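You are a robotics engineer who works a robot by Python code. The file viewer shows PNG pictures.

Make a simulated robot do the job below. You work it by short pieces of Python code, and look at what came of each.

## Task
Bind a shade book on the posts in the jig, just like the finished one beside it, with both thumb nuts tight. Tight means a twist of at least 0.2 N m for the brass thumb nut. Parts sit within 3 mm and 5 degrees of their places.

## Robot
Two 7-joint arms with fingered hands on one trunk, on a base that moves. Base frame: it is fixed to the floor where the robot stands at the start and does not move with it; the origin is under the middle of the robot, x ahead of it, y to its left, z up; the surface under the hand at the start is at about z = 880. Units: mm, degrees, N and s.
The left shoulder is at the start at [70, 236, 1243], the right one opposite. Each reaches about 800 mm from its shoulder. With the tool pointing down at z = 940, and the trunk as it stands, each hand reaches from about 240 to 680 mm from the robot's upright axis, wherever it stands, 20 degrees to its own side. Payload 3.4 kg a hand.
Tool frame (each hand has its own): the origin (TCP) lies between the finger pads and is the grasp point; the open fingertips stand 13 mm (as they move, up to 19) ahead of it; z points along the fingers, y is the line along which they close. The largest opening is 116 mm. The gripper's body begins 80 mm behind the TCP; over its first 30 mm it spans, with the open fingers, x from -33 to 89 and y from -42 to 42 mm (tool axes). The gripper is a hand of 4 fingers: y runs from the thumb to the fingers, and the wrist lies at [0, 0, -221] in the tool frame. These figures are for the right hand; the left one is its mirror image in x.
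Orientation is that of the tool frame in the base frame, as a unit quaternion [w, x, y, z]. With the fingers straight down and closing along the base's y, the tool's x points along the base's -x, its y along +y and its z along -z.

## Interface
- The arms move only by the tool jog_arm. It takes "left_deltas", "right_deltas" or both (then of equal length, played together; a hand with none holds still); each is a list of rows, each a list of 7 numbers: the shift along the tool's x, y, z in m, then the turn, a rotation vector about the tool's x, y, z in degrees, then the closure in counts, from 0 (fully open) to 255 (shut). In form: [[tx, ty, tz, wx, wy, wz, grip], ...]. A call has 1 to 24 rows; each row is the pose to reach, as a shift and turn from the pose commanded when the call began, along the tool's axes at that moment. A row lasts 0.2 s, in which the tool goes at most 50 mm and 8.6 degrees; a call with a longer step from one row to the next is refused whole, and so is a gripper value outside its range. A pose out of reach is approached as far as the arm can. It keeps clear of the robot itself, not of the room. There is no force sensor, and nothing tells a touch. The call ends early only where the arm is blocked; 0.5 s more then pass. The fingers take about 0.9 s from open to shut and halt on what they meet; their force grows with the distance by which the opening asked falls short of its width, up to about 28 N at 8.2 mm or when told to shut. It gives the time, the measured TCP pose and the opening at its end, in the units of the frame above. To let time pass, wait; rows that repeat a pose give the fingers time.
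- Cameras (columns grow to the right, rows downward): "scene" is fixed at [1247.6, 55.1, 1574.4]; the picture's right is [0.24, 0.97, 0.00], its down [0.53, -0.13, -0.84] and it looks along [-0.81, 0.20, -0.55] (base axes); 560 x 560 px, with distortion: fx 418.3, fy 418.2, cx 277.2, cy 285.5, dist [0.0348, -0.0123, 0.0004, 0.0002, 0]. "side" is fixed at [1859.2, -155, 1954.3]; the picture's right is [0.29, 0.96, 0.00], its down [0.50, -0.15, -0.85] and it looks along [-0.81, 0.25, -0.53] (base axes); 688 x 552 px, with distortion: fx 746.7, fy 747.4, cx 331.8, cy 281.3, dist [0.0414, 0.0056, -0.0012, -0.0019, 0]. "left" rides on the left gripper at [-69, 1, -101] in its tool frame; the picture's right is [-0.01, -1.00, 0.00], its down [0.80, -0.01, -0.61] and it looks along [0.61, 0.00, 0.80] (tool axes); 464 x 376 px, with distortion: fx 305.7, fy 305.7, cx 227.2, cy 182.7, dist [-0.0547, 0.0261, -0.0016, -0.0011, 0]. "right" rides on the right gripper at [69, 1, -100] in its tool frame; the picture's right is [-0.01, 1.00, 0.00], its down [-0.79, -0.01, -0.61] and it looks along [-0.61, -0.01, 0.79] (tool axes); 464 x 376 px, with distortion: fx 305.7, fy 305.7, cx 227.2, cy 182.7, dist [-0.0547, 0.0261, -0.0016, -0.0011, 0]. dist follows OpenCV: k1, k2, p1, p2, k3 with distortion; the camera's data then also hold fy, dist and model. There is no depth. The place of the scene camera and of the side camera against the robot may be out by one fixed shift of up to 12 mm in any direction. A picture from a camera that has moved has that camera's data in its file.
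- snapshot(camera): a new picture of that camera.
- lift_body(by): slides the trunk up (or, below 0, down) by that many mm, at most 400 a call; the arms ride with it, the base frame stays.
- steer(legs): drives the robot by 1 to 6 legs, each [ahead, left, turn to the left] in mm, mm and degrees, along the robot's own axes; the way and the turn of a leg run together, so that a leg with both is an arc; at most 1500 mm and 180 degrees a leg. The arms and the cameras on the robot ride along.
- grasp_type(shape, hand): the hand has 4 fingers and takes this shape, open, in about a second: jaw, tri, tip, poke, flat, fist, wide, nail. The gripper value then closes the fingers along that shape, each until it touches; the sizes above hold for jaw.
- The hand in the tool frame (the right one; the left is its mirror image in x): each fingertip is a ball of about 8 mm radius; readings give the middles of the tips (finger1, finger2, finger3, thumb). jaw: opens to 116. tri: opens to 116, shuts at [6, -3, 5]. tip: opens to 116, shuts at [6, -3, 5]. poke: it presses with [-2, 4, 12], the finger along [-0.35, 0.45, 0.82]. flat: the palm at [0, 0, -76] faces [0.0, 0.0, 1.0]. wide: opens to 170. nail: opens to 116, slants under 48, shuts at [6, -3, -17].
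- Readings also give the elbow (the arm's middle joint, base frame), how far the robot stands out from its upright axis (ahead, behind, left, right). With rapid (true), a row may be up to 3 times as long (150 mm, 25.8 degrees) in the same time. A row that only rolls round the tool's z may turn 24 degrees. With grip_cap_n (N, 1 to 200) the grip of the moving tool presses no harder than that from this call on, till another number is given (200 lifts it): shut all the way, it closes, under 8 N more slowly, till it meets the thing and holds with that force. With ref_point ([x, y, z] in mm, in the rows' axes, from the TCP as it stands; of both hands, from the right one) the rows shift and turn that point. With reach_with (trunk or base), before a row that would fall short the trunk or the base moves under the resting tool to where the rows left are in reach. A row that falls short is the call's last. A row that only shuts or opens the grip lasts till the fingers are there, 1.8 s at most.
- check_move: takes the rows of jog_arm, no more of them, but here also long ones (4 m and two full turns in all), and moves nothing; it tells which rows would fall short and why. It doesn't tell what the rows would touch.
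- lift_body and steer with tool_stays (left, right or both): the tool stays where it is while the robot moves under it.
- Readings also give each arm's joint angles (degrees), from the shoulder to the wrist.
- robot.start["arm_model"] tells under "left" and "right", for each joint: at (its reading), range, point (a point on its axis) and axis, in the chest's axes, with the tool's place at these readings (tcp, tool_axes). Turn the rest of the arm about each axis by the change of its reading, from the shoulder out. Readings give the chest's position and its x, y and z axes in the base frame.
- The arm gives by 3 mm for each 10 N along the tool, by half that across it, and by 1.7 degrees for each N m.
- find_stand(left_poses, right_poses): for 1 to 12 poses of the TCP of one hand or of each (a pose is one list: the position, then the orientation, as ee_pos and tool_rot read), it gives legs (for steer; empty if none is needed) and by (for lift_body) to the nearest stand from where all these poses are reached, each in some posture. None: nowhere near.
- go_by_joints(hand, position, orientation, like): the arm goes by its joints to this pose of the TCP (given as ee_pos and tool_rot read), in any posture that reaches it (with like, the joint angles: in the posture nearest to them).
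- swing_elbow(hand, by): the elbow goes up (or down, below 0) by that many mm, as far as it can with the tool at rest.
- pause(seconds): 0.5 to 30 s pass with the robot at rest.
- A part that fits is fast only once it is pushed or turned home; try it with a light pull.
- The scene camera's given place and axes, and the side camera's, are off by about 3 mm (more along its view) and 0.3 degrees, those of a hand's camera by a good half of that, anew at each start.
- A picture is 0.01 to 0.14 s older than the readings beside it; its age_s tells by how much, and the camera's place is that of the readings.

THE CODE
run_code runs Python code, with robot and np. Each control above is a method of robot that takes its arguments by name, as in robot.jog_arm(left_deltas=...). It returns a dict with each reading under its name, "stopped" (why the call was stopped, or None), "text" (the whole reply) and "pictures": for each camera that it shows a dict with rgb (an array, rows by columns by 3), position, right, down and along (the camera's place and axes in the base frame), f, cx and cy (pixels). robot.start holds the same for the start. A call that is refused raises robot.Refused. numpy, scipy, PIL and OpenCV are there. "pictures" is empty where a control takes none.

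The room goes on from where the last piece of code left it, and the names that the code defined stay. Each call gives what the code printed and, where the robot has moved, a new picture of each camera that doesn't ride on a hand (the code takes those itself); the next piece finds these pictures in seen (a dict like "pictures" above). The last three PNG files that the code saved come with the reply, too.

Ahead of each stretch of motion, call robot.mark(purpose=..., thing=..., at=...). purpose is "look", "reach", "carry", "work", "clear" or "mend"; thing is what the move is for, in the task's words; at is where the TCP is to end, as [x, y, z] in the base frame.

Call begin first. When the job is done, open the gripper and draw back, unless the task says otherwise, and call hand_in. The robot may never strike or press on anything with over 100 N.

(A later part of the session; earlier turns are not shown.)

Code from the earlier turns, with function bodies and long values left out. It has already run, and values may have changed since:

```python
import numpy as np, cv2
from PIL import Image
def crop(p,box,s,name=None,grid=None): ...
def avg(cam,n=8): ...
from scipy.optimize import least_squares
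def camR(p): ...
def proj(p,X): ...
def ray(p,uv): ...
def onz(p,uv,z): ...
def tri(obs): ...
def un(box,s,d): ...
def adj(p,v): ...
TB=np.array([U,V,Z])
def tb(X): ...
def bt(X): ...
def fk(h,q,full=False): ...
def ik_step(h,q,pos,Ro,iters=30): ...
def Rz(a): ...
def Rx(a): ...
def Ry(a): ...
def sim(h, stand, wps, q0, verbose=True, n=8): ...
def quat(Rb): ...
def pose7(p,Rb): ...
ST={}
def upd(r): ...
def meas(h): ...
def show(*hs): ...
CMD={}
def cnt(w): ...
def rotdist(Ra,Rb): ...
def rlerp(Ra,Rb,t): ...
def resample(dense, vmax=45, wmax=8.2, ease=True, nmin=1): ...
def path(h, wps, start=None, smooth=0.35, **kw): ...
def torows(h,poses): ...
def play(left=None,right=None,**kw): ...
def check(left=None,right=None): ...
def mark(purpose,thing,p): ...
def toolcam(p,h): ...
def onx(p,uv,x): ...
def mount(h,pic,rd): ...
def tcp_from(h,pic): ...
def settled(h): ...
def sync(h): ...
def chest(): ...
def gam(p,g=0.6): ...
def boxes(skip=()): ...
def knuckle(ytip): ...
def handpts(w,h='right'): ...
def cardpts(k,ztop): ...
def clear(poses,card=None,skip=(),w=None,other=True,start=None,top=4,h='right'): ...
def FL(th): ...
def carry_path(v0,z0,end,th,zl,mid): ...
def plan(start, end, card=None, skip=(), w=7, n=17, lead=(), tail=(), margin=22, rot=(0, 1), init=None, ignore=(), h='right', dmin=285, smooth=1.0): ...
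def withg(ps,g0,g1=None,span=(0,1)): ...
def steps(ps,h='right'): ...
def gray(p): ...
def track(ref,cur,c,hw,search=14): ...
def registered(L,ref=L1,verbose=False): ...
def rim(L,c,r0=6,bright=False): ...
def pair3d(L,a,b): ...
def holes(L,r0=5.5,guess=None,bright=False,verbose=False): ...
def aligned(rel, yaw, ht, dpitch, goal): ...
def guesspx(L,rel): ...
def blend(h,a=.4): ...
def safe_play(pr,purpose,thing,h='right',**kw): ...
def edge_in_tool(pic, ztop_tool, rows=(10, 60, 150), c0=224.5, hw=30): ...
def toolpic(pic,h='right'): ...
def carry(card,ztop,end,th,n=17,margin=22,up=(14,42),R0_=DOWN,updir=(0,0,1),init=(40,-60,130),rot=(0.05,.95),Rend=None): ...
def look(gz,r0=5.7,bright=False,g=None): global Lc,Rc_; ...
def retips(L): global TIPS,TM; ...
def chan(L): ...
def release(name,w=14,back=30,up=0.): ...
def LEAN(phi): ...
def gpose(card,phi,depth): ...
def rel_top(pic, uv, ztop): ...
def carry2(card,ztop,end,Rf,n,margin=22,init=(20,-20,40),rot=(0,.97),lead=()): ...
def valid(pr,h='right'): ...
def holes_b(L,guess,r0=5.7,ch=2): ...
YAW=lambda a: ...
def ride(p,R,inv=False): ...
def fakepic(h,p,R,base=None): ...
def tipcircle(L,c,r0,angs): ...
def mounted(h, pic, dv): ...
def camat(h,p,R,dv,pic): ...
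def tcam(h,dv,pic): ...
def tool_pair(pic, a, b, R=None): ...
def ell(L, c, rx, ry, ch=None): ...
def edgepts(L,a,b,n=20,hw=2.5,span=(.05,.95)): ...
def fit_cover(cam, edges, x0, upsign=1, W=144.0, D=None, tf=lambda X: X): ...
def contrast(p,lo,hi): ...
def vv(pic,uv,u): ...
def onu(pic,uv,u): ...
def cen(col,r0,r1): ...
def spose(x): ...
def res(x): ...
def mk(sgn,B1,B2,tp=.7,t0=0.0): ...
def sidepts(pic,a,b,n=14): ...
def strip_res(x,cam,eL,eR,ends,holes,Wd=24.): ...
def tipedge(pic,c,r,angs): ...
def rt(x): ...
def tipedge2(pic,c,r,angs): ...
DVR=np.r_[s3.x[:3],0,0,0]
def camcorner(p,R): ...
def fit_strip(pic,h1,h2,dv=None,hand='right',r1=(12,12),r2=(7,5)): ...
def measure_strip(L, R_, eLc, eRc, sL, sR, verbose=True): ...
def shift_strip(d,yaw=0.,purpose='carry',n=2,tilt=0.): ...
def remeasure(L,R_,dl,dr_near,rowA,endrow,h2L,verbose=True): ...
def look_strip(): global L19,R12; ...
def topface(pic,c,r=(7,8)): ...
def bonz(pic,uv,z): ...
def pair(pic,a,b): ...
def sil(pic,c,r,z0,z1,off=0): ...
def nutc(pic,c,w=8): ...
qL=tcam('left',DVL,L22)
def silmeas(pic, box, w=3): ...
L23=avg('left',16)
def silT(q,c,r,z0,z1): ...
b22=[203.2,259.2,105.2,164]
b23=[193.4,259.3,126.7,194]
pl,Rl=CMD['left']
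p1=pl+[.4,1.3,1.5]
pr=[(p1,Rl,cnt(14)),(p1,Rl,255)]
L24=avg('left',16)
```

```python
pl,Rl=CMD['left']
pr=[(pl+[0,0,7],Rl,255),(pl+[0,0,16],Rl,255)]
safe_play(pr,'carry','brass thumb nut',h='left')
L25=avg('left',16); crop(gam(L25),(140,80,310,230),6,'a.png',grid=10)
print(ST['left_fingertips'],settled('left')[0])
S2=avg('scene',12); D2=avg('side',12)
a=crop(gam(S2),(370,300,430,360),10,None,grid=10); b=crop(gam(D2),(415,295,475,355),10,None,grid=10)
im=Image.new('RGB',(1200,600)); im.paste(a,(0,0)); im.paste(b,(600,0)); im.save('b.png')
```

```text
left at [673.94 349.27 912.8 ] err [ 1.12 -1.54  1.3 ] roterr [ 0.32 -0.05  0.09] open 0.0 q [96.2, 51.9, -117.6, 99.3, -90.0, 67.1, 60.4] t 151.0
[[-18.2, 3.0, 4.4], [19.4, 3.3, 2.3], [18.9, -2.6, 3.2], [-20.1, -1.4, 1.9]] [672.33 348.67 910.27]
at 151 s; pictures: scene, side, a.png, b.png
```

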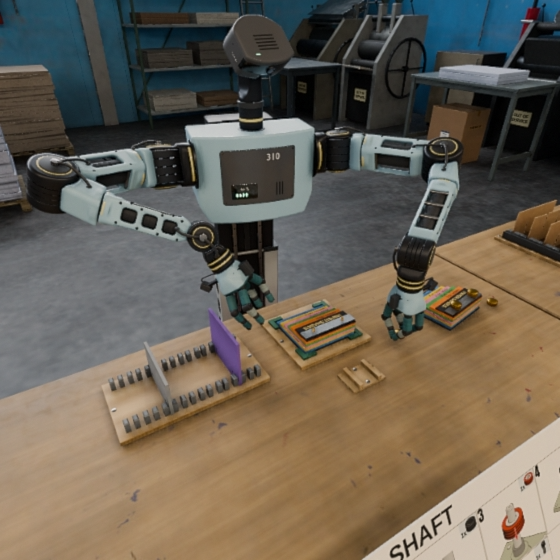

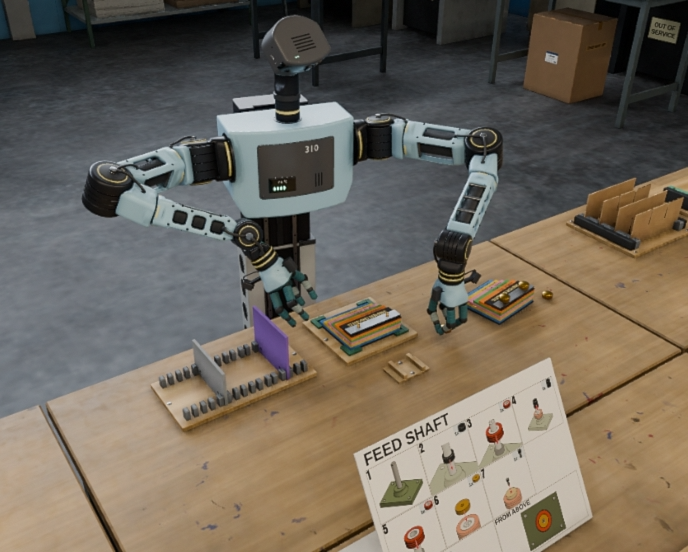

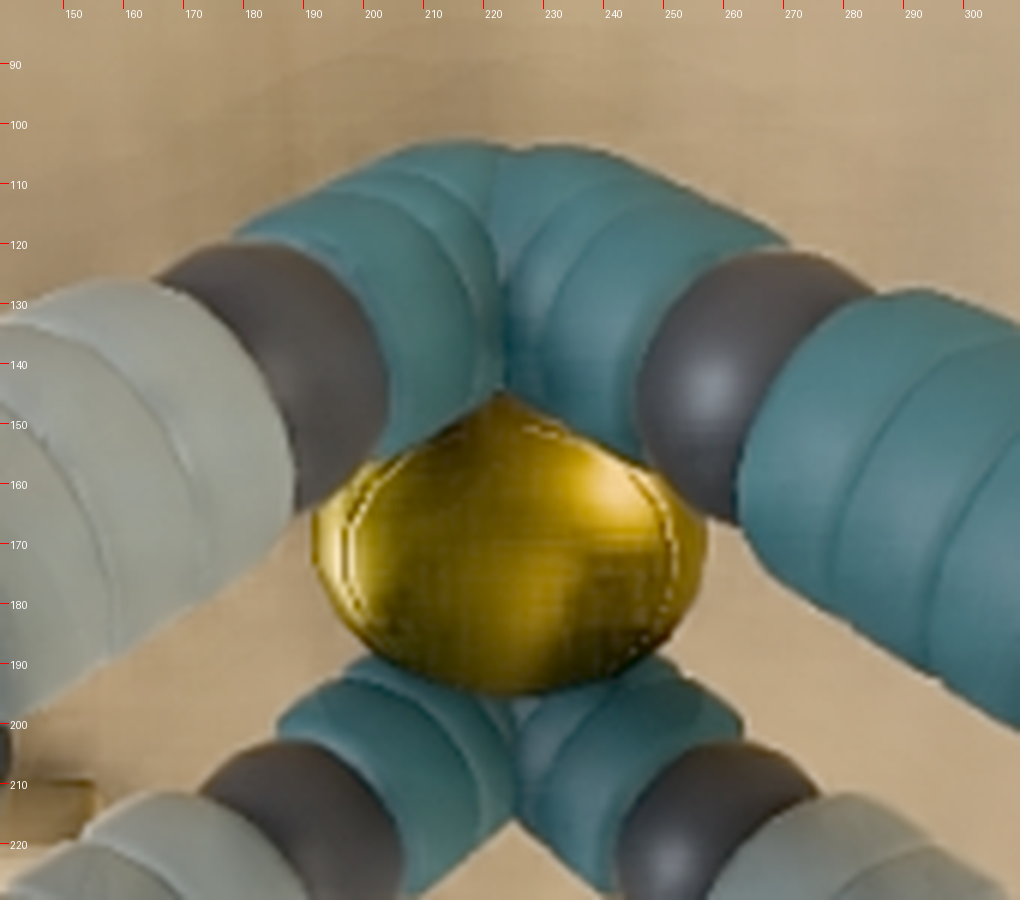

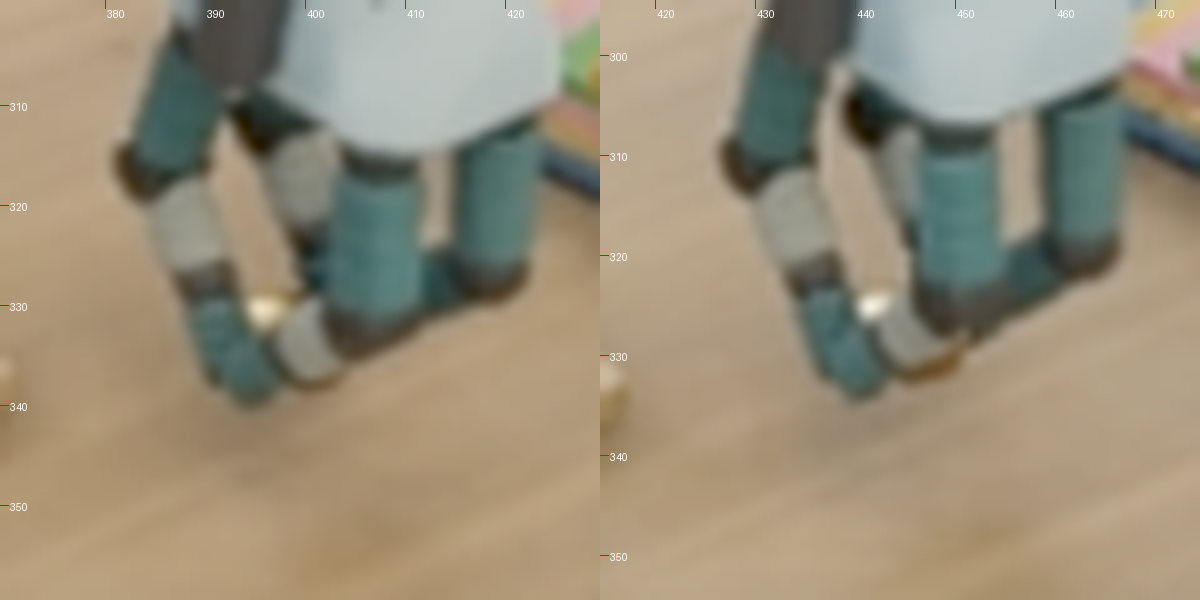

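```python
pl,Rl=CMD['left']
PN1=np.array([587.5,151.5,972.])
pr=path('left',[((660,325,975),YAW(100),255),((600,200,986),YAW(143),255),(PN1,YAW(155),255)],vmax=30,wmax=8,smooth=.5)
sim('left',(153,218,-14,1243),[(p,R) for p,R,g in pr[2::3]+pr[-1:]],ST['left_joint angles'],n=4)
clear(pr,start=(pl,Rl,255),h='left',top=5)
safe_play(pr,'carry','brass thumb nut',h='left')
L26=avg('left',16); R15=avg('right',24)
crop(gam(L26),(0,0,464,376),2,'a.png',grid=20); crop(gam(R15),(170,150,310,270),7,'b.png',grid=10); show()
```

```text
left [652.9  310.12 969.51] [  96.   51. -106.  104.  -89.   78.   82.] 0.0 0.0 elbow [ 510.  572. 1255.]
left [619.93 241.13 982.07] [  94.   41. -102.  106.  -90.   80.  117.] 0.0 0.0 elbow [ 531.  528. 1254.]
left [590.71 163.97 975.6 ] [  92.   27. -100.  100.  -90.   80.  149.] 0.0 0.0 elbow [ 548.  461. 1248.]
left [587.5 151.5 972. ] [  92.   24. -101.   98.  -90.   80.  153.] 0.0 0.0 elbow [ 549.  449. 1246.]
10 rows; clearances [(('hand', 'post150.5'), (14.0, 9.7)), (('hand', 'table'), (18.5, 0.0)), (('hand', 'post234.5'), (18.8, 6.7)), (('hand', 'st_black'), (24.0, 10.0)), (('hand', 'st_orange'), (28.0, 10.0))]
left at [589.81 148.04 973.8 ] err [ 2.31 -3.46  1.8 ] roterr [ 0.21 -0.08 -0.5 ] open 0.0 q [100.8, 21.2, -110.1, 98.4, -82.1, 72.9, 152.7] t 153.6
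left [589.81 148.04 973.8 ] x [0.903, -0.431, -0.0] z [0.001, 0.004, -1.0] open 0.0 q [100.8, 21.2, -110.1, 98.4, -82.1, 72.9, 152.7] elb [ 548.44  438.09 1280.  ]
right [496.37  55.5  977.6 ] x [-0.578, -0.582, -0.573] z [0.403, 0.407, -0.82] open 71.9 q [108.6, 57.4, -128.2, 139.8, 57.8, -37.1, -54.4] elb [ 267.88 -282.37 1281.9 ]
t 153.6 stopped None chest [ 154.8  215.4 1241.6]
at 154 s; pictures: scene, side, a.png, b.png
```

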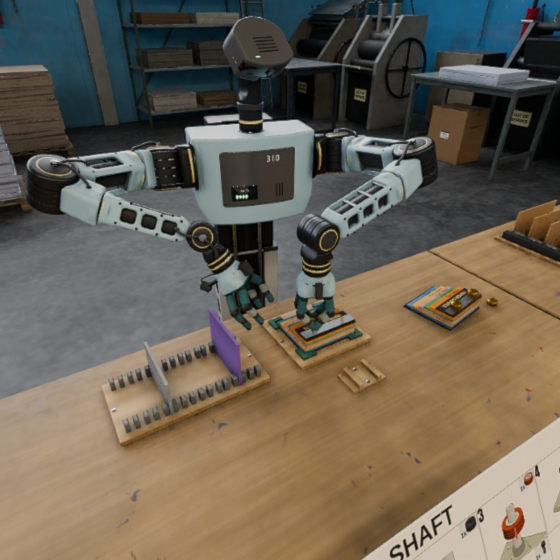

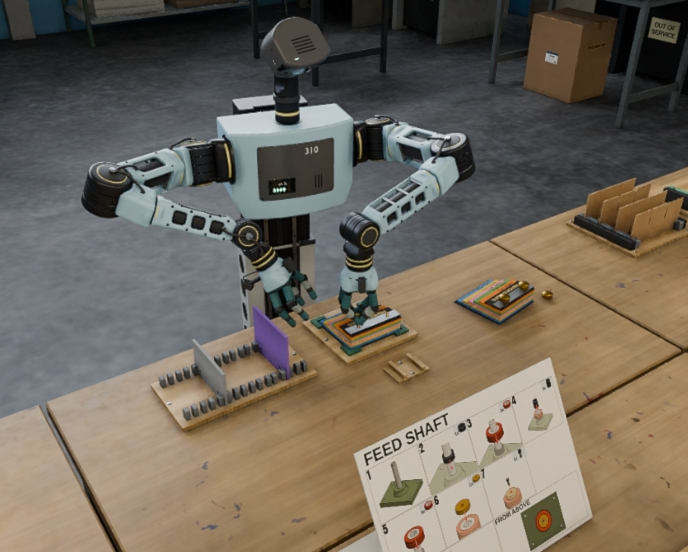

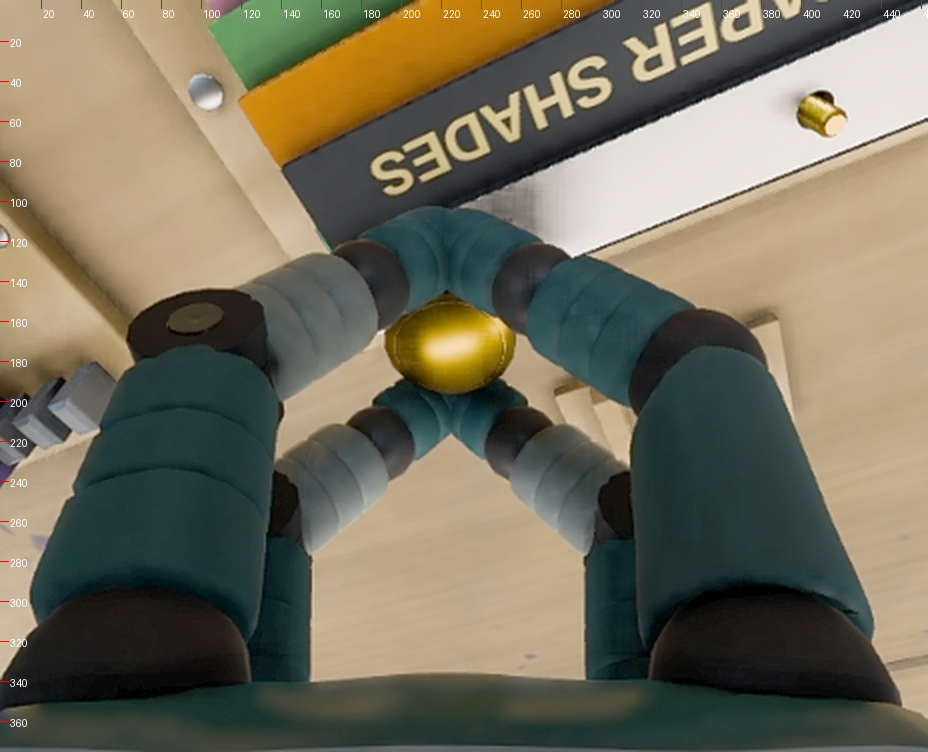

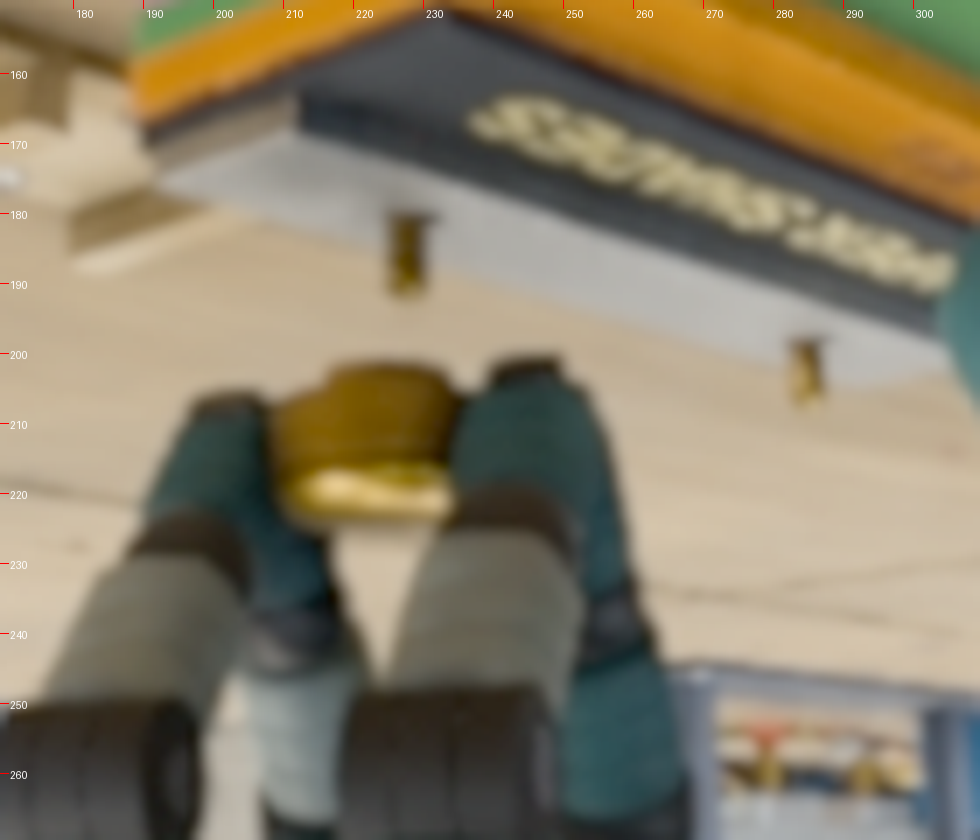

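```python
crop(gam(L26),(385,30,435,80),14,'a.png',grid=5); crop(gam(R15),(200,172,250,228),16,'b.png',grid=5); crop(gam(L26),(180,135,270,205),10,'c.png',grid=5)
Ec={'near':edgepts(L26,(143,82.5),(305,2),24),'B':edgepts(L26,(142,85),(162,120),8)}
Es={'near':edgepts(L26,(262,94),(440,8),24),'far':edgepts(L26,(292,127),(460,62),24)}
for E_ in (Ec,Es): print({k:np.round(v[[0,-1]],1).tolist() for k,v in E_.items()})
for r in (13.,13.2,13.4):
    s=least_squares(lambda x:(silT(qL,x[:2],r,x[2]+12.8,x[2])-[191.3,257.3,0,195.3])[[0,1,3]],[0.1,0.1,.5],diff_step=1e-4); print(r,s.x)
```

```text
{'near': [[150.4, 77.0], [297.2, 6.6]], 'B': [[141.5, 87.6], [161.0, 118.3]]}
{'near': [[270.2, 88.1], [432.0, 14.3]], 'far': [[300.0, 122.8], [450.9, 63.4]]}
13.0 [-2.78  0.35 -4.74]
13.2 [-1.72  0.36 -3.22]
13.4 [-0.65  0.37 -1.7 ]
at 154 s; pictures: a.png, b.png, c.png
```

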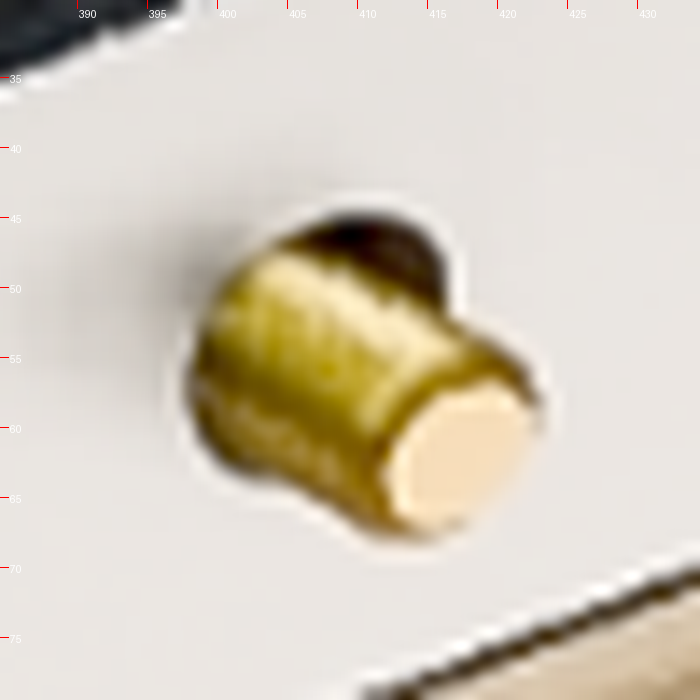

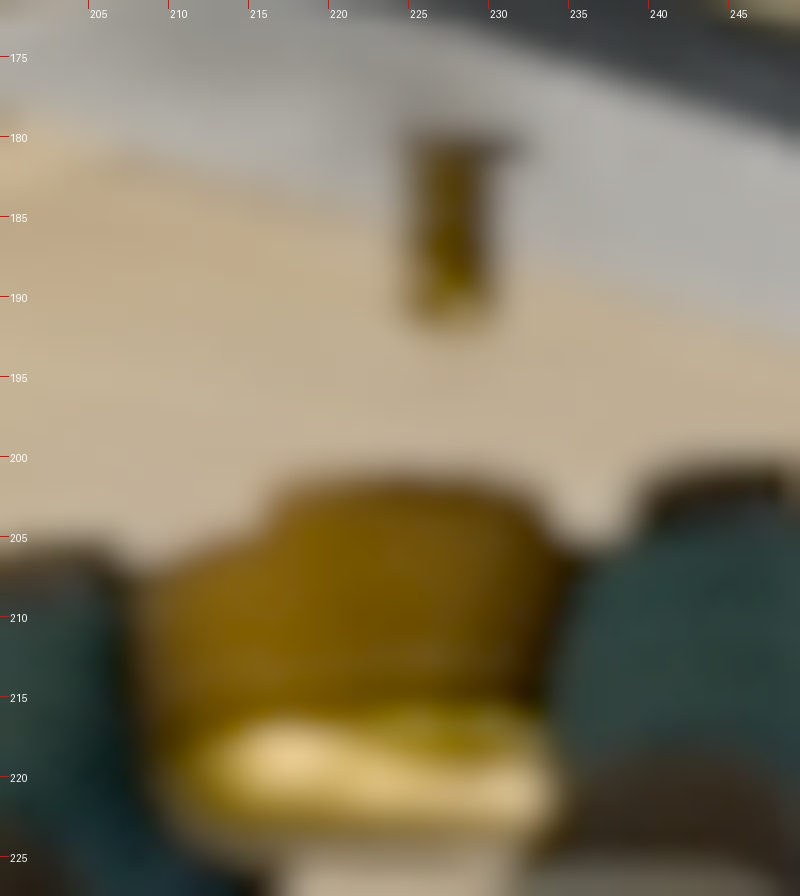

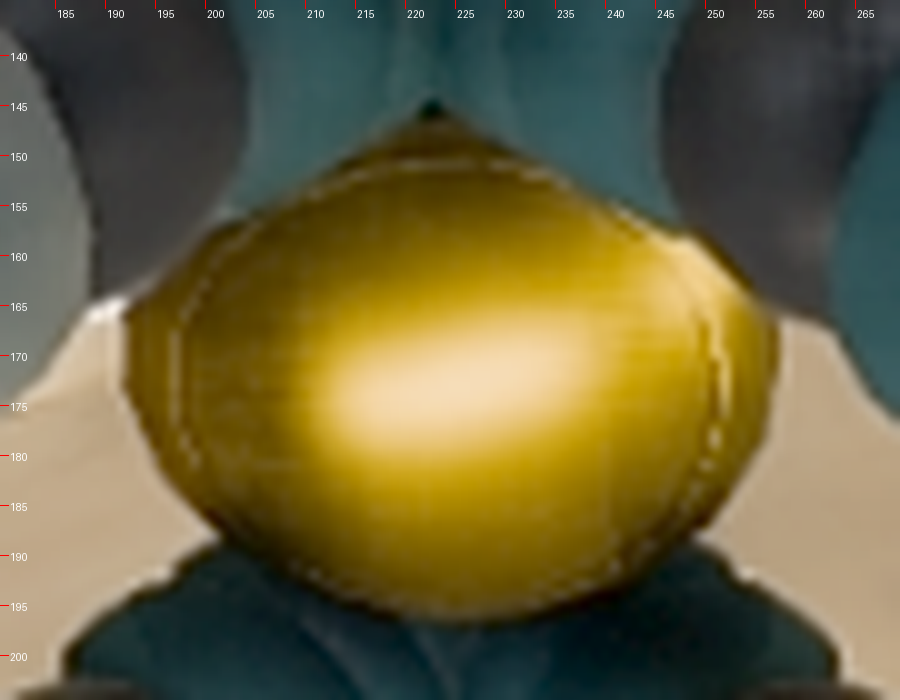

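```python
RW=mounted('right',R15,DVR); oR=tb(RW['position']); print('right cam',oR)
def onplane(pic,uv,P):
    o,d=ray(pic,uv); o=tb(o); d=TB@d; n=np.r_[(P-o)[:2],0]; n/=np.linalg.norm(n); return o+d*((P-o)@n)/(d@n)
P1w=np.array([588,151.4,948.]); view=np.r_[(P1w-oR)[:2],0]; view/=np.linalg.norm(view); lat=np.cross(view,[0,0,1.])
print('view',view,'lat',lat)
tip=onplane(RW,(227.7,191.2),P1w); base=onplane(RW,(227.7,180.5),P1w); hub=onplane(RW,(225.0,203.5),P1w); top=onplane(RW,(224.3,221),P1w)
print('tip',tip,'base',base,'hub-tip lateral',(hub-tip)@lat,'gap',(hub-tip)[2],'top-tip',(top-tip)[2],'post out',(tip-base)[2])
pt,Rt=tcp_from('left',L26); upT=Rt.T@np.array([0,0,1.])
def onlevel(uv,z):
    o,d=ray(qL,uv); return o+d*((np.array([0,0,z])-o)@upT)/(d@upT)
for zt in (22,23.5,25):
    P2=onlevel((417,62),zt); H2=onlevel((407,54.2),zt+9.5)
    n_=np.array([onlevel(uv,zt+9.5) for uv in Es['near']]); f_=np.array([onlevel(uv,zt+9.5) for uv in Es['far']]); cn=np.array([onlevel(uv,zt+13.5) for uv in Ec['near']]); cB=np.array([onlevel(uv,zt+13.5) for uv in Ec['B']])
    dirs=[]
    for E_ in (n_,f_,cn):
        d=np.linalg.svd(E_-E_.mean(0))[2][0]; d*=np.sign(d@(P2)); dirs.append(d)
    ev=np.mean(dirs,0); ev/=np.linalg.norm(ev); eu=np.cross(ev,upT)
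    P1=P2-84*ev
    print(zt,'strip w',round((f_.mean(0)-n_.mean(0))@eu,2),'post2 from cover near',round((P2-cn.mean(0))@eu,2),'from B',round((P2-cB.mean(0))@ev,2),'angles',[round(np.degrees(np.arctan2(d[0],-d[1])),2) for d in dirs],'P1 tool',P1,'hole2-post2',(H2-P2)[:2])
    for r,N in ((13.2,np.array([-1.72,.36,-3.2])),(13.4,np.array([-.65,.37,-1.7]))):
        d=Rt@(N+[0,0,15]-P1); print('   r',r,'nut-post (u,v,z)',d,'lateral',round(d@lat,2))
```

```text
right cam [ 412.37  -24.69 1021.18]
view [0.71 0.71 0.  ] lat [ 0.71 -0.71  0.  ]
tip [588.47 150.93 949.  ] base [588.44 150.96 939.46] hub-tip lateral 2.304367532695063 gap 10.701131971374707 top-tip 25.506873146931753 post out 9.538197193433575
22 strip w 23.12 post2 from cover near 36.67 from B 110.9 angles [np.float64(-26.48), np.float64(-25.2), np.float64(-25.12)] P1 tool [-2.18 -0.52 22.01] hole2-post2 [-0.51 -0.3 ]
   r 13.2 nut-post (u,v,z) [ 0.05 -1.04 10.2 ] lateral 0.77
   r 13.4 nut-post (u,v,z) [ 1.01 -1.5   8.7 ] lateral 1.78
23.5 strip w 23.38 post2 from cover near 37.15 from B 112.18 angles [np.float64(-26.48), np.float64(-25.2), np.float64(-25.12)] P1 tool [-1.77 -1.44 23.51] hole2-post2 [-0.54 -0.24]
   r 13.2 nut-post (u,v,z) [-0.71 -1.71 11.7 ] lateral 0.7
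   r 13.4 nut-post (u,v,z) [ 0.25 -2.17 10.2 ] lateral 1.71
25 strip w 23.64 post2 from cover near 37.62 from B 113.46 angles [np.float64(-26.48), np.float64(-25.2), np.float64(-25.12)] P1 tool [-1.36 -2.36 25.01] hole2-post2 [-0.58 -0.17]
   r 13.2 nut-post (u,v,z) [-1.47 -2.37 13.2 ] lateral 0.63
   r 13.4 nut-post (u,v,z) [-0.51 -2.83 11.7 ] lateral 1.64
at 154 s; pictures: none, as the robot has not moved
```

```python
pl,Rl=CMD['left']
pr=[(pl+[-.7,1.8,-4],Rl,255),(pl+[-.9,2.3,-7.5],Rl,255)]
safe_play(pr,'carry','brass thumb nut',h='left')
L27=avg('left',16); R16=avg('right',24)
crop(gam(L27),(0,0,464,200),3,'a.png',grid=20); crop(gam(R16),(200,172,250,228),16,'b.png',grid=5); crop(gam(L27),(400,30,450,90),14,'c.png',grid=5)
```

```text
left at [586.56 152.16 966.  ] err [-0.04 -1.64  1.5 ] roterr [0.25 0.03 0.19] open 0.0 q [100.9, 21.5, -111.7, 99.3, -82.5, 71.2, 153.6] t 154.6
at 155 s; pictures: scene, side, a.png, b.png, c.png
```

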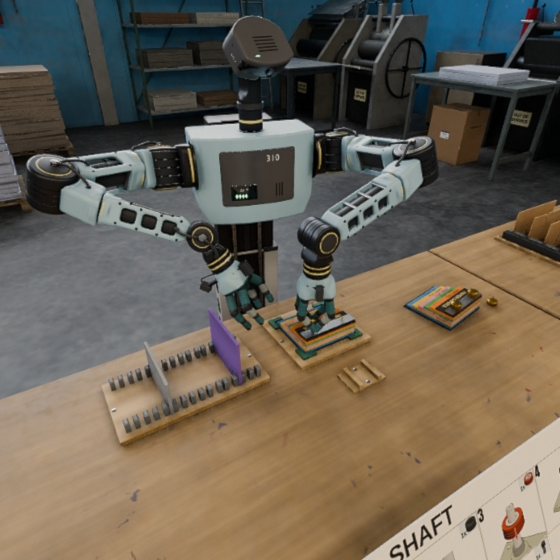

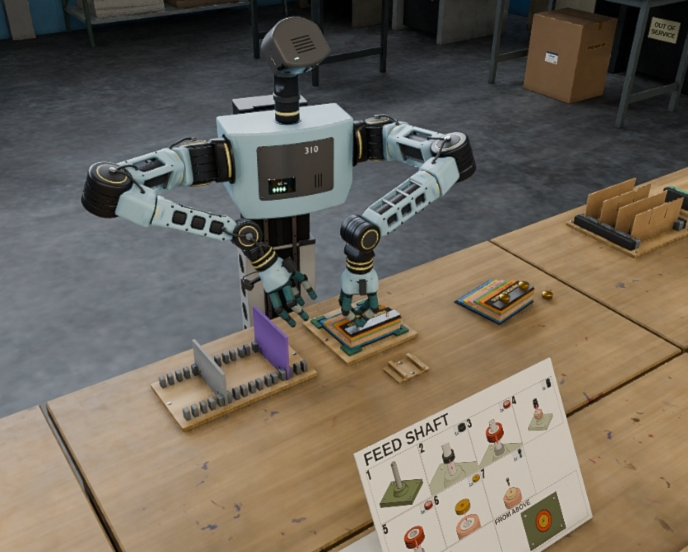

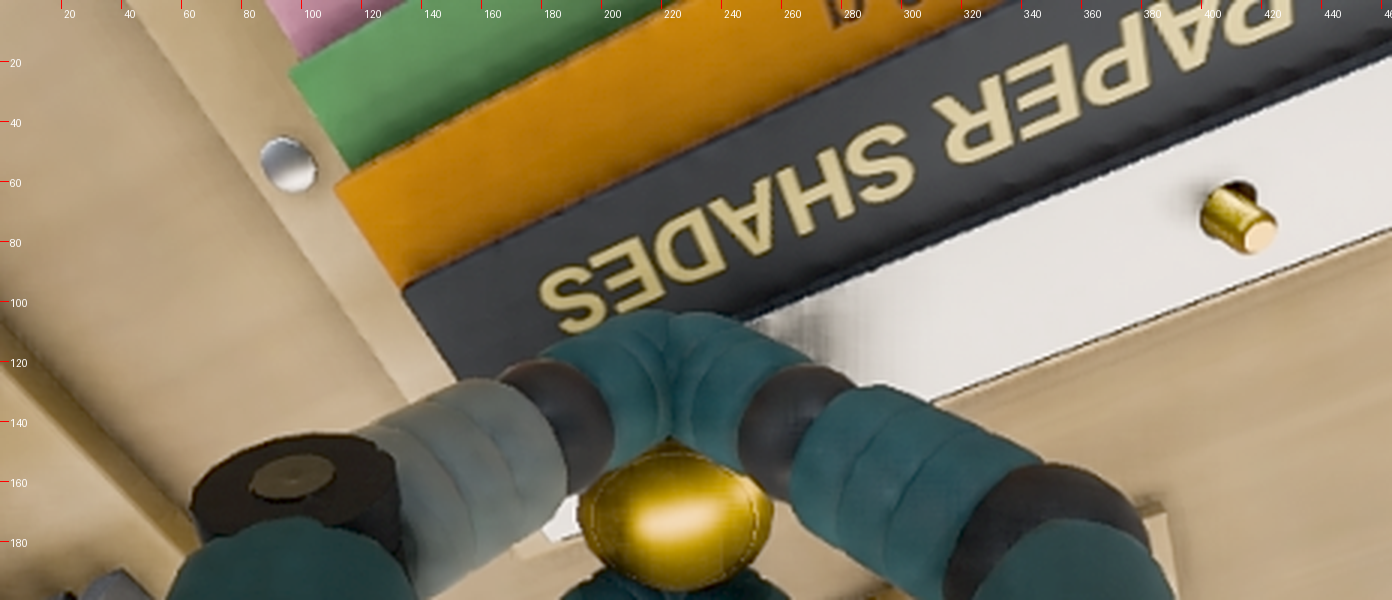

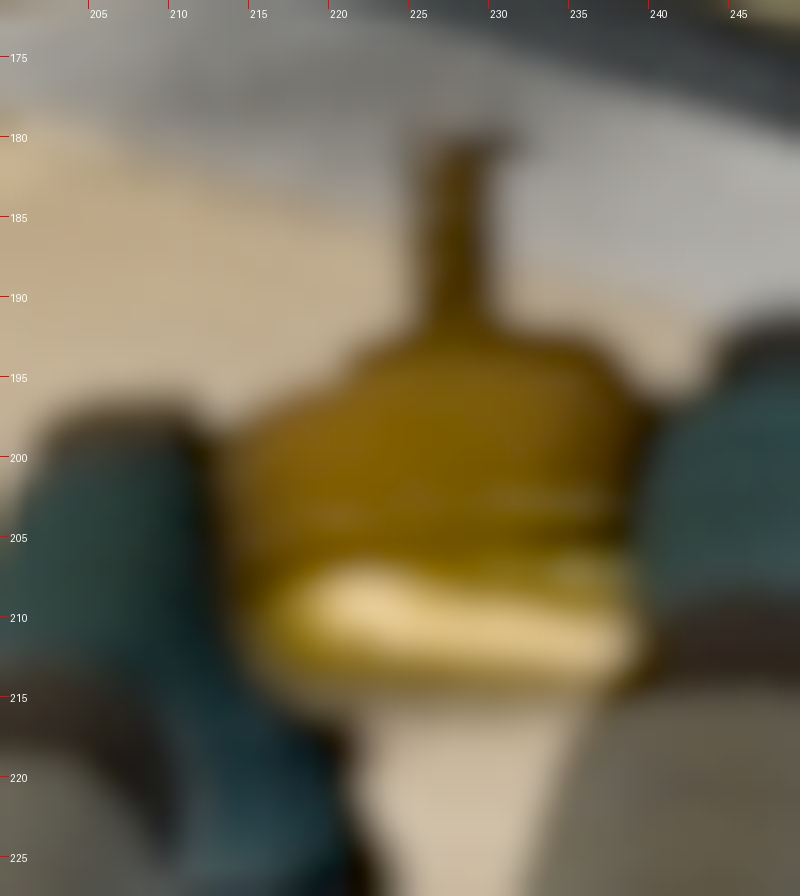

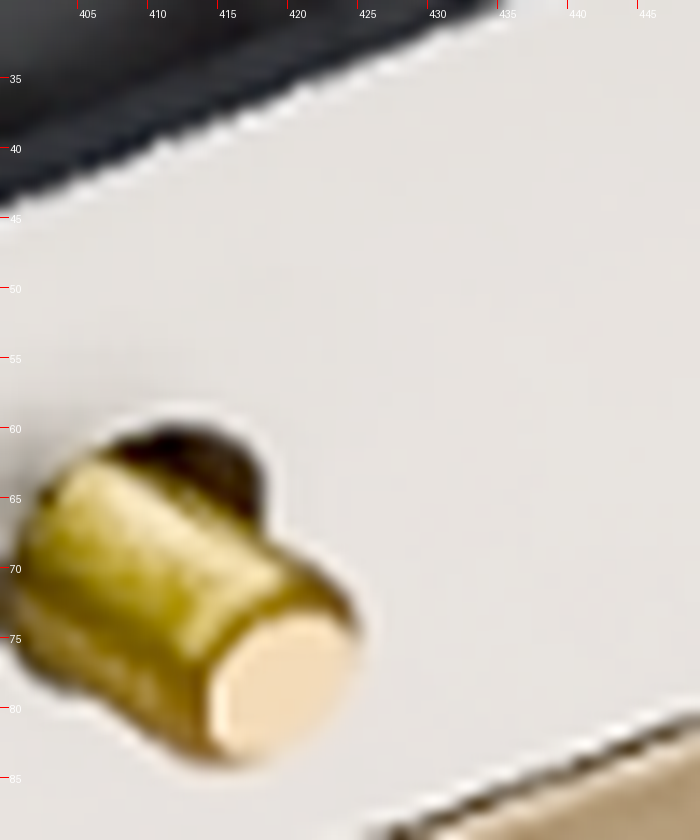

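```python
def nut_offset(L,post_px,far,cnear,zt,N=np.array([-.65,.37,-1.7]),sign=-1):
    pt,Rt=tcp_from('left',L); upT=Rt.T@np.array([0,0,1.])
    def onlevel(uv,z):
        o,d=ray(qL,uv); return o+d*((np.array([0,0,z])-o)@upT)/(d@upT)
    P2=onlevel(post_px,zt); dirs=[]
    for E_,dz in ((far,9.5),(cnear,13.5)):
        E_=np.array([onlevel(uv,zt+dz) for uv in E_]); d=np.linalg.svd(E_-E_.mean(0))[2][0]; d*=np.sign(d@(Rt.T@[0,1,0])); dirs.append(d)
    ev=np.mean(dirs,0); ev/=np.linalg.norm(ev); P1=P2+sign*84*ev
    d=Rt@(N+[0,0,15]-P1); print('angles',[round(float(np.degrees(np.arctan2(d_[0],-d_[1]))),2) for d_ in dirs],'post in tool',P1,'nut-post (u,v,z)',d,'lateral',round(d@lat,2)); return d
nut_offset(L26,(417,62),Es['far'],Ec['near'],23.7)
hub=onplane(RW,(229.9,194.6),P1w); tip=onplane(RW,(228.0,191.2),P1w); print('lateral',(hub-tip)@lat,'gap',(hub-tip)[2])
far=edgepts(L27,(314,133),(460,76.5),24); cn=edgepts(L27,(136,95),(330,2),24); print(far[[0,-1]],cn[[0,-1]])
for zt in (15.7,16.3): d=nut_offset(L27,(419.7,78.4),far,cn,zt)
```

```text
angles [-25.2, -25.12] post in tool [-2.3  -1.29 23.71] nut-post (u,v,z) [ 0.79 -2.26 10.4 ] lateral 2.16
lateral -1.5898040566200287 gap 2.9965616874147827
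[[320.76 128.77]
 [452.62  79.13]] [[145.03  88.95]
 [320.99   8.09]]
angles [-24.73, -24.66] post in tool [ 1.07  0.46 15.7 ] nut-post (u,v,z) [-1.52  0.79  2.4 ] lateral -1.64
angles [-24.73, -24.66] post in tool [ 1.26  0.07 16.3 ] nut-post (u,v,z) [-1.86  0.52  3.  ] lateral -1.68
at 155 s; pictures: none, as the robot has not moved
```

```python
pl,Rl=CMD['left']
pr=[(pl+[1.5,-.5,-1],Rl,255),(pl+[1.5,-.5,-2.5],Rl,255)]
safe_play(pr,'carry','brass thumb nut',h='left')
def look_nut(box=(200,168,250,224),lbox=(400,40,450,100)):
    global LN,RN
    LN=avg('left',12); RN=avg('right',20)
    a=crop(gam(RN),box,14,None,grid=5); b=crop(gam(LN),lbox,10,None,grid=5); c=crop(gam(LN),(180,135,270,205),7,None,grid=5)
    im=Image.new('RGB',(1400,1100)); im.paste(a,(0,0)); im.paste(b,(750,0)); im.paste(c,(750,605)); im.save('a.png')
    print(ST['left_fingertips'])
look_nut()
```

```text
left at [588.37 153.28 962.4 ] err [ 0.27 -0.02  0.4 ] roterr [0.25 0.03 0.19] open 0.0 q [100.6, 21.5, -111.9, 99.0, -82.7, 71.1, 153.3] t 155.2
[[-18.8, 3.4, 3.6], [19.4, 3.3, 2.3], [18.9, -2.6, 3.2], [-20.1, -1.4, 1.9]]
at 155 s; pictures: scene, side, a.png
```

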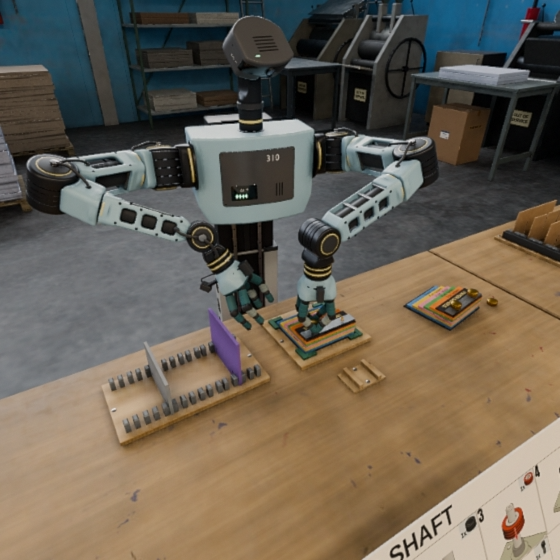

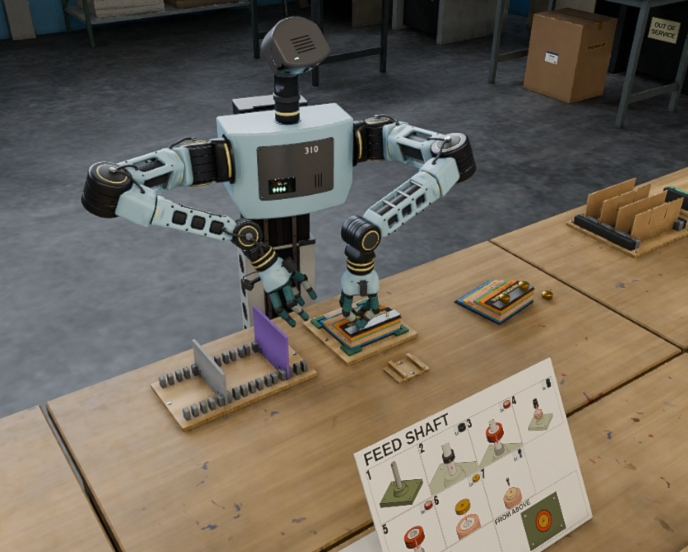

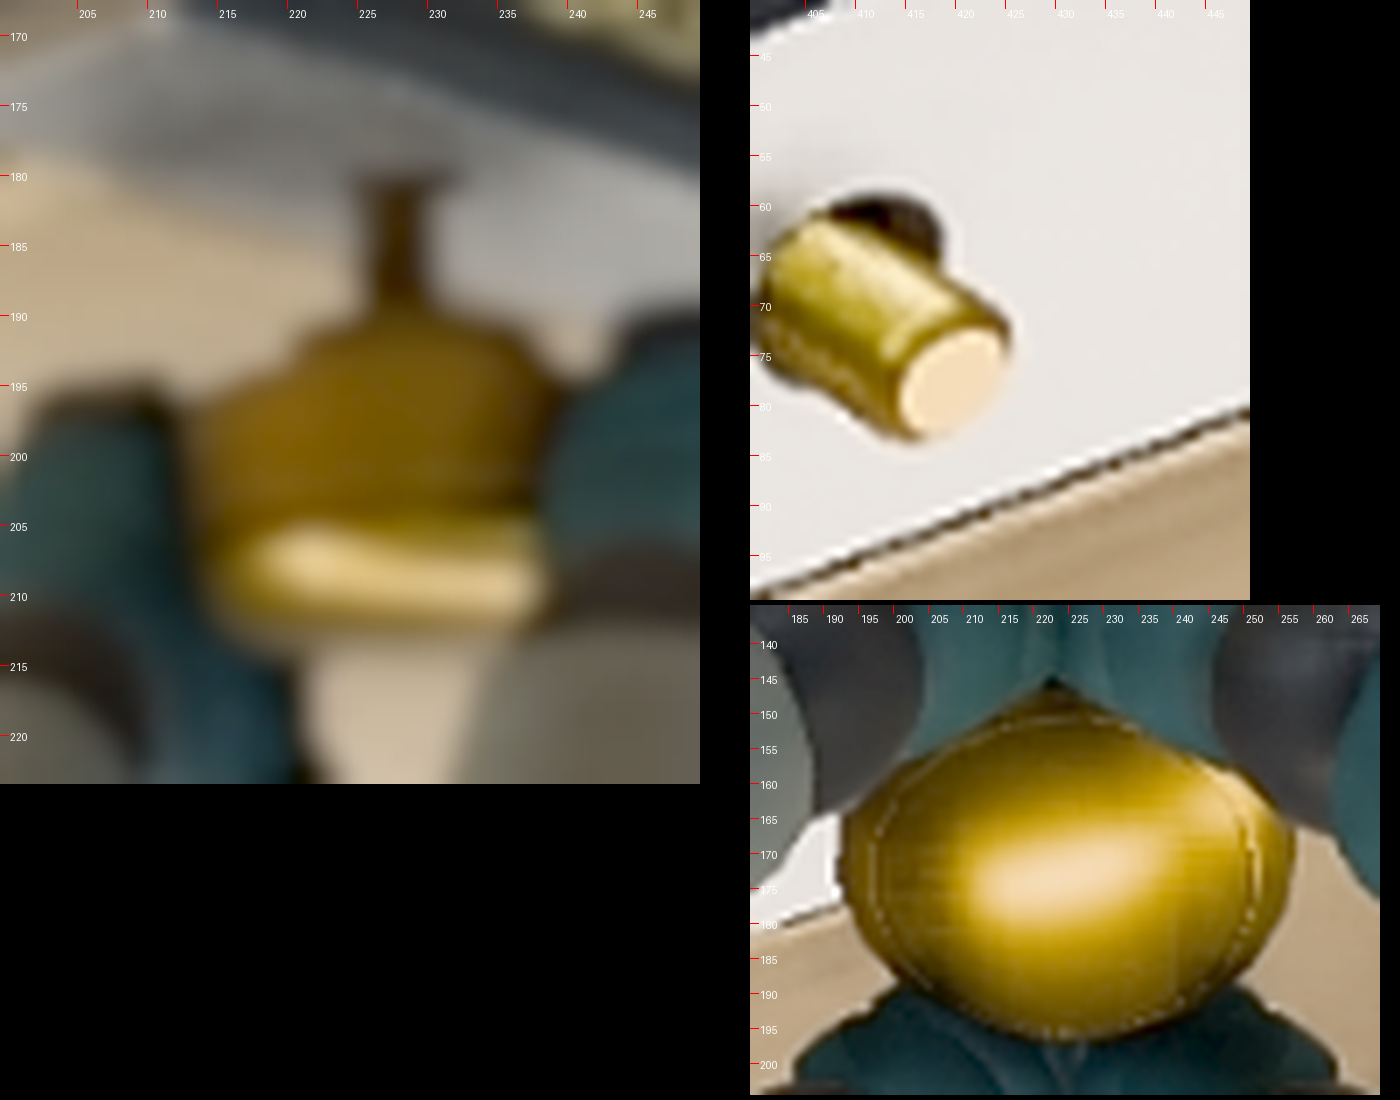

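```python
far=edgepts(LN,(316,132),(460,76.5),24); cn=edgepts(LN,(136,95),(330,2),24)
for zt in (13.8,14.3): d=nut_offset(LN,(420,77.5),far,cn,zt)
hub=onplane(RW,(229.0,192.3),P1w); tip=onplane(RW,(228.0,191.2),P1w); print('lateral',(hub-tip)@lat,'gap',(hub-tip)[2])
```

```text
angles [-24.78, -24.89] post in tool [ 0.24  1.7  13.79] nut-post (u,v,z) [-0.25  1.58  0.5 ] lateral -1.3
angles [-24.78, -24.89] post in tool [ 0.4   1.38 14.3 ] nut-post (u,v,z) [-0.53  1.36  1.  ] lateral -1.34
lateral -0.8414829618778041 gap 0.9735405713578302
at 155 s; pictures: none, as the robot has not moved
```

```python
pl,Rl=CMD['left']
pr=[(pl+[.2,-1.1,-.5],Rl,255),(pl+[.2,-1.1,-3.2],Rl,255)]
safe_play(pr,'carry','brass thumb nut',h='left')
look_nut()
```

```text
left at [587.7  152.12 960.2 ] err [-0.6  -0.08  1.4 ] roterr [0.3  0.13 0.19] open 0.0 q [100.3, 21.2, -112.0, 98.7, -82.9, 70.8, 153.4] t 156.0
[[-18.8, 3.4, 3.6], [19.4, 3.3, 2.3], [18.9, -2.6, 3.2], [-20.1, -1.4, 1.9]]
at 156 s; pictures: scene, side, a.png
```

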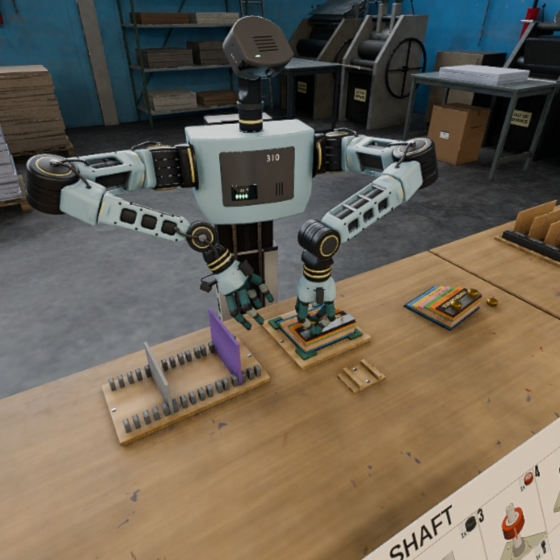

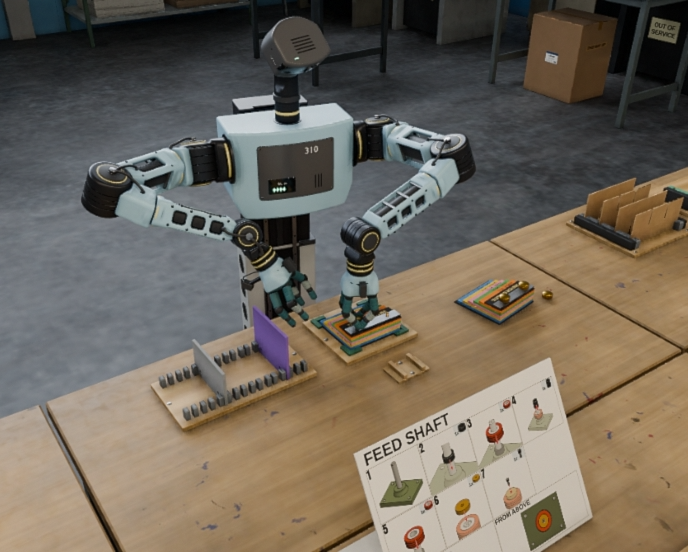

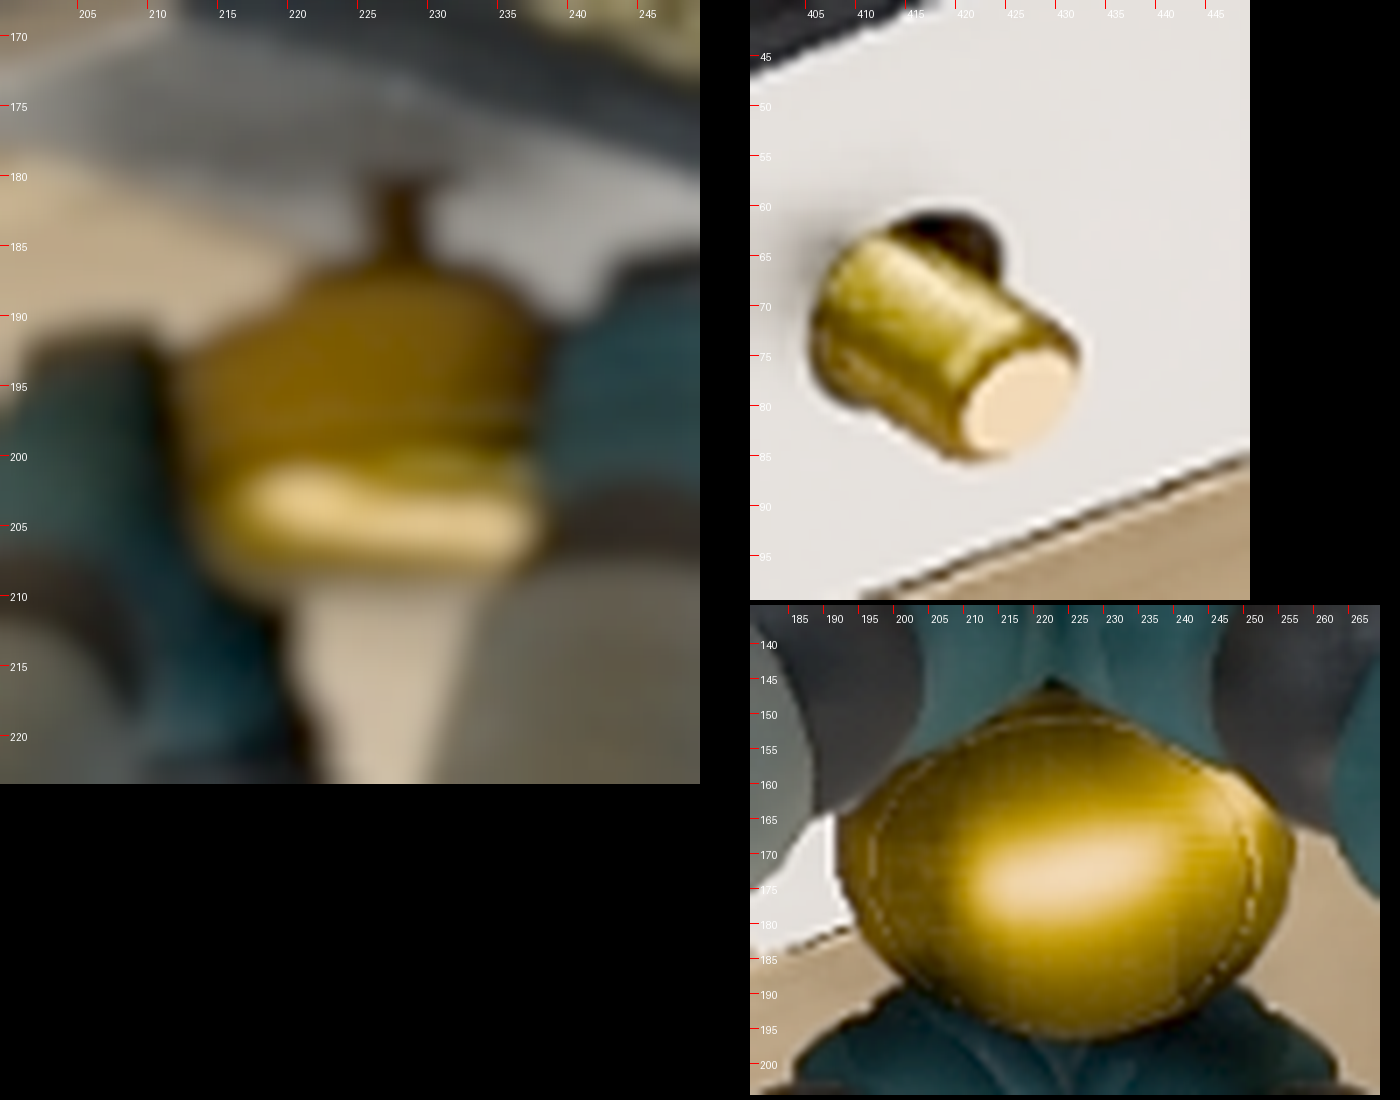

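```python
pl,Rl=CMD['left']
pr=[(pl+[0,-.2,-2.],Rl,255)]
safe_play(pr,'work','brass thumb nut',h='left')
look_nut()
```

```text
left at [587.4  150.44 957.4 ] err [-0.9  -1.56  0.6 ] roterr [0.3  0.13 0.19] open 0.0 q [100.0, 21.2, -112.2, 98.6, -83.2, 70.6, 153.5] t 156.6
[[-18.8, 3.4, 3.6], [19.4, 3.3, 2.3], [18.9, -2.6, 3.2], [-20.1, -1.4, 1.9]]
at 157 s; pictures: scene, side, a.png
```

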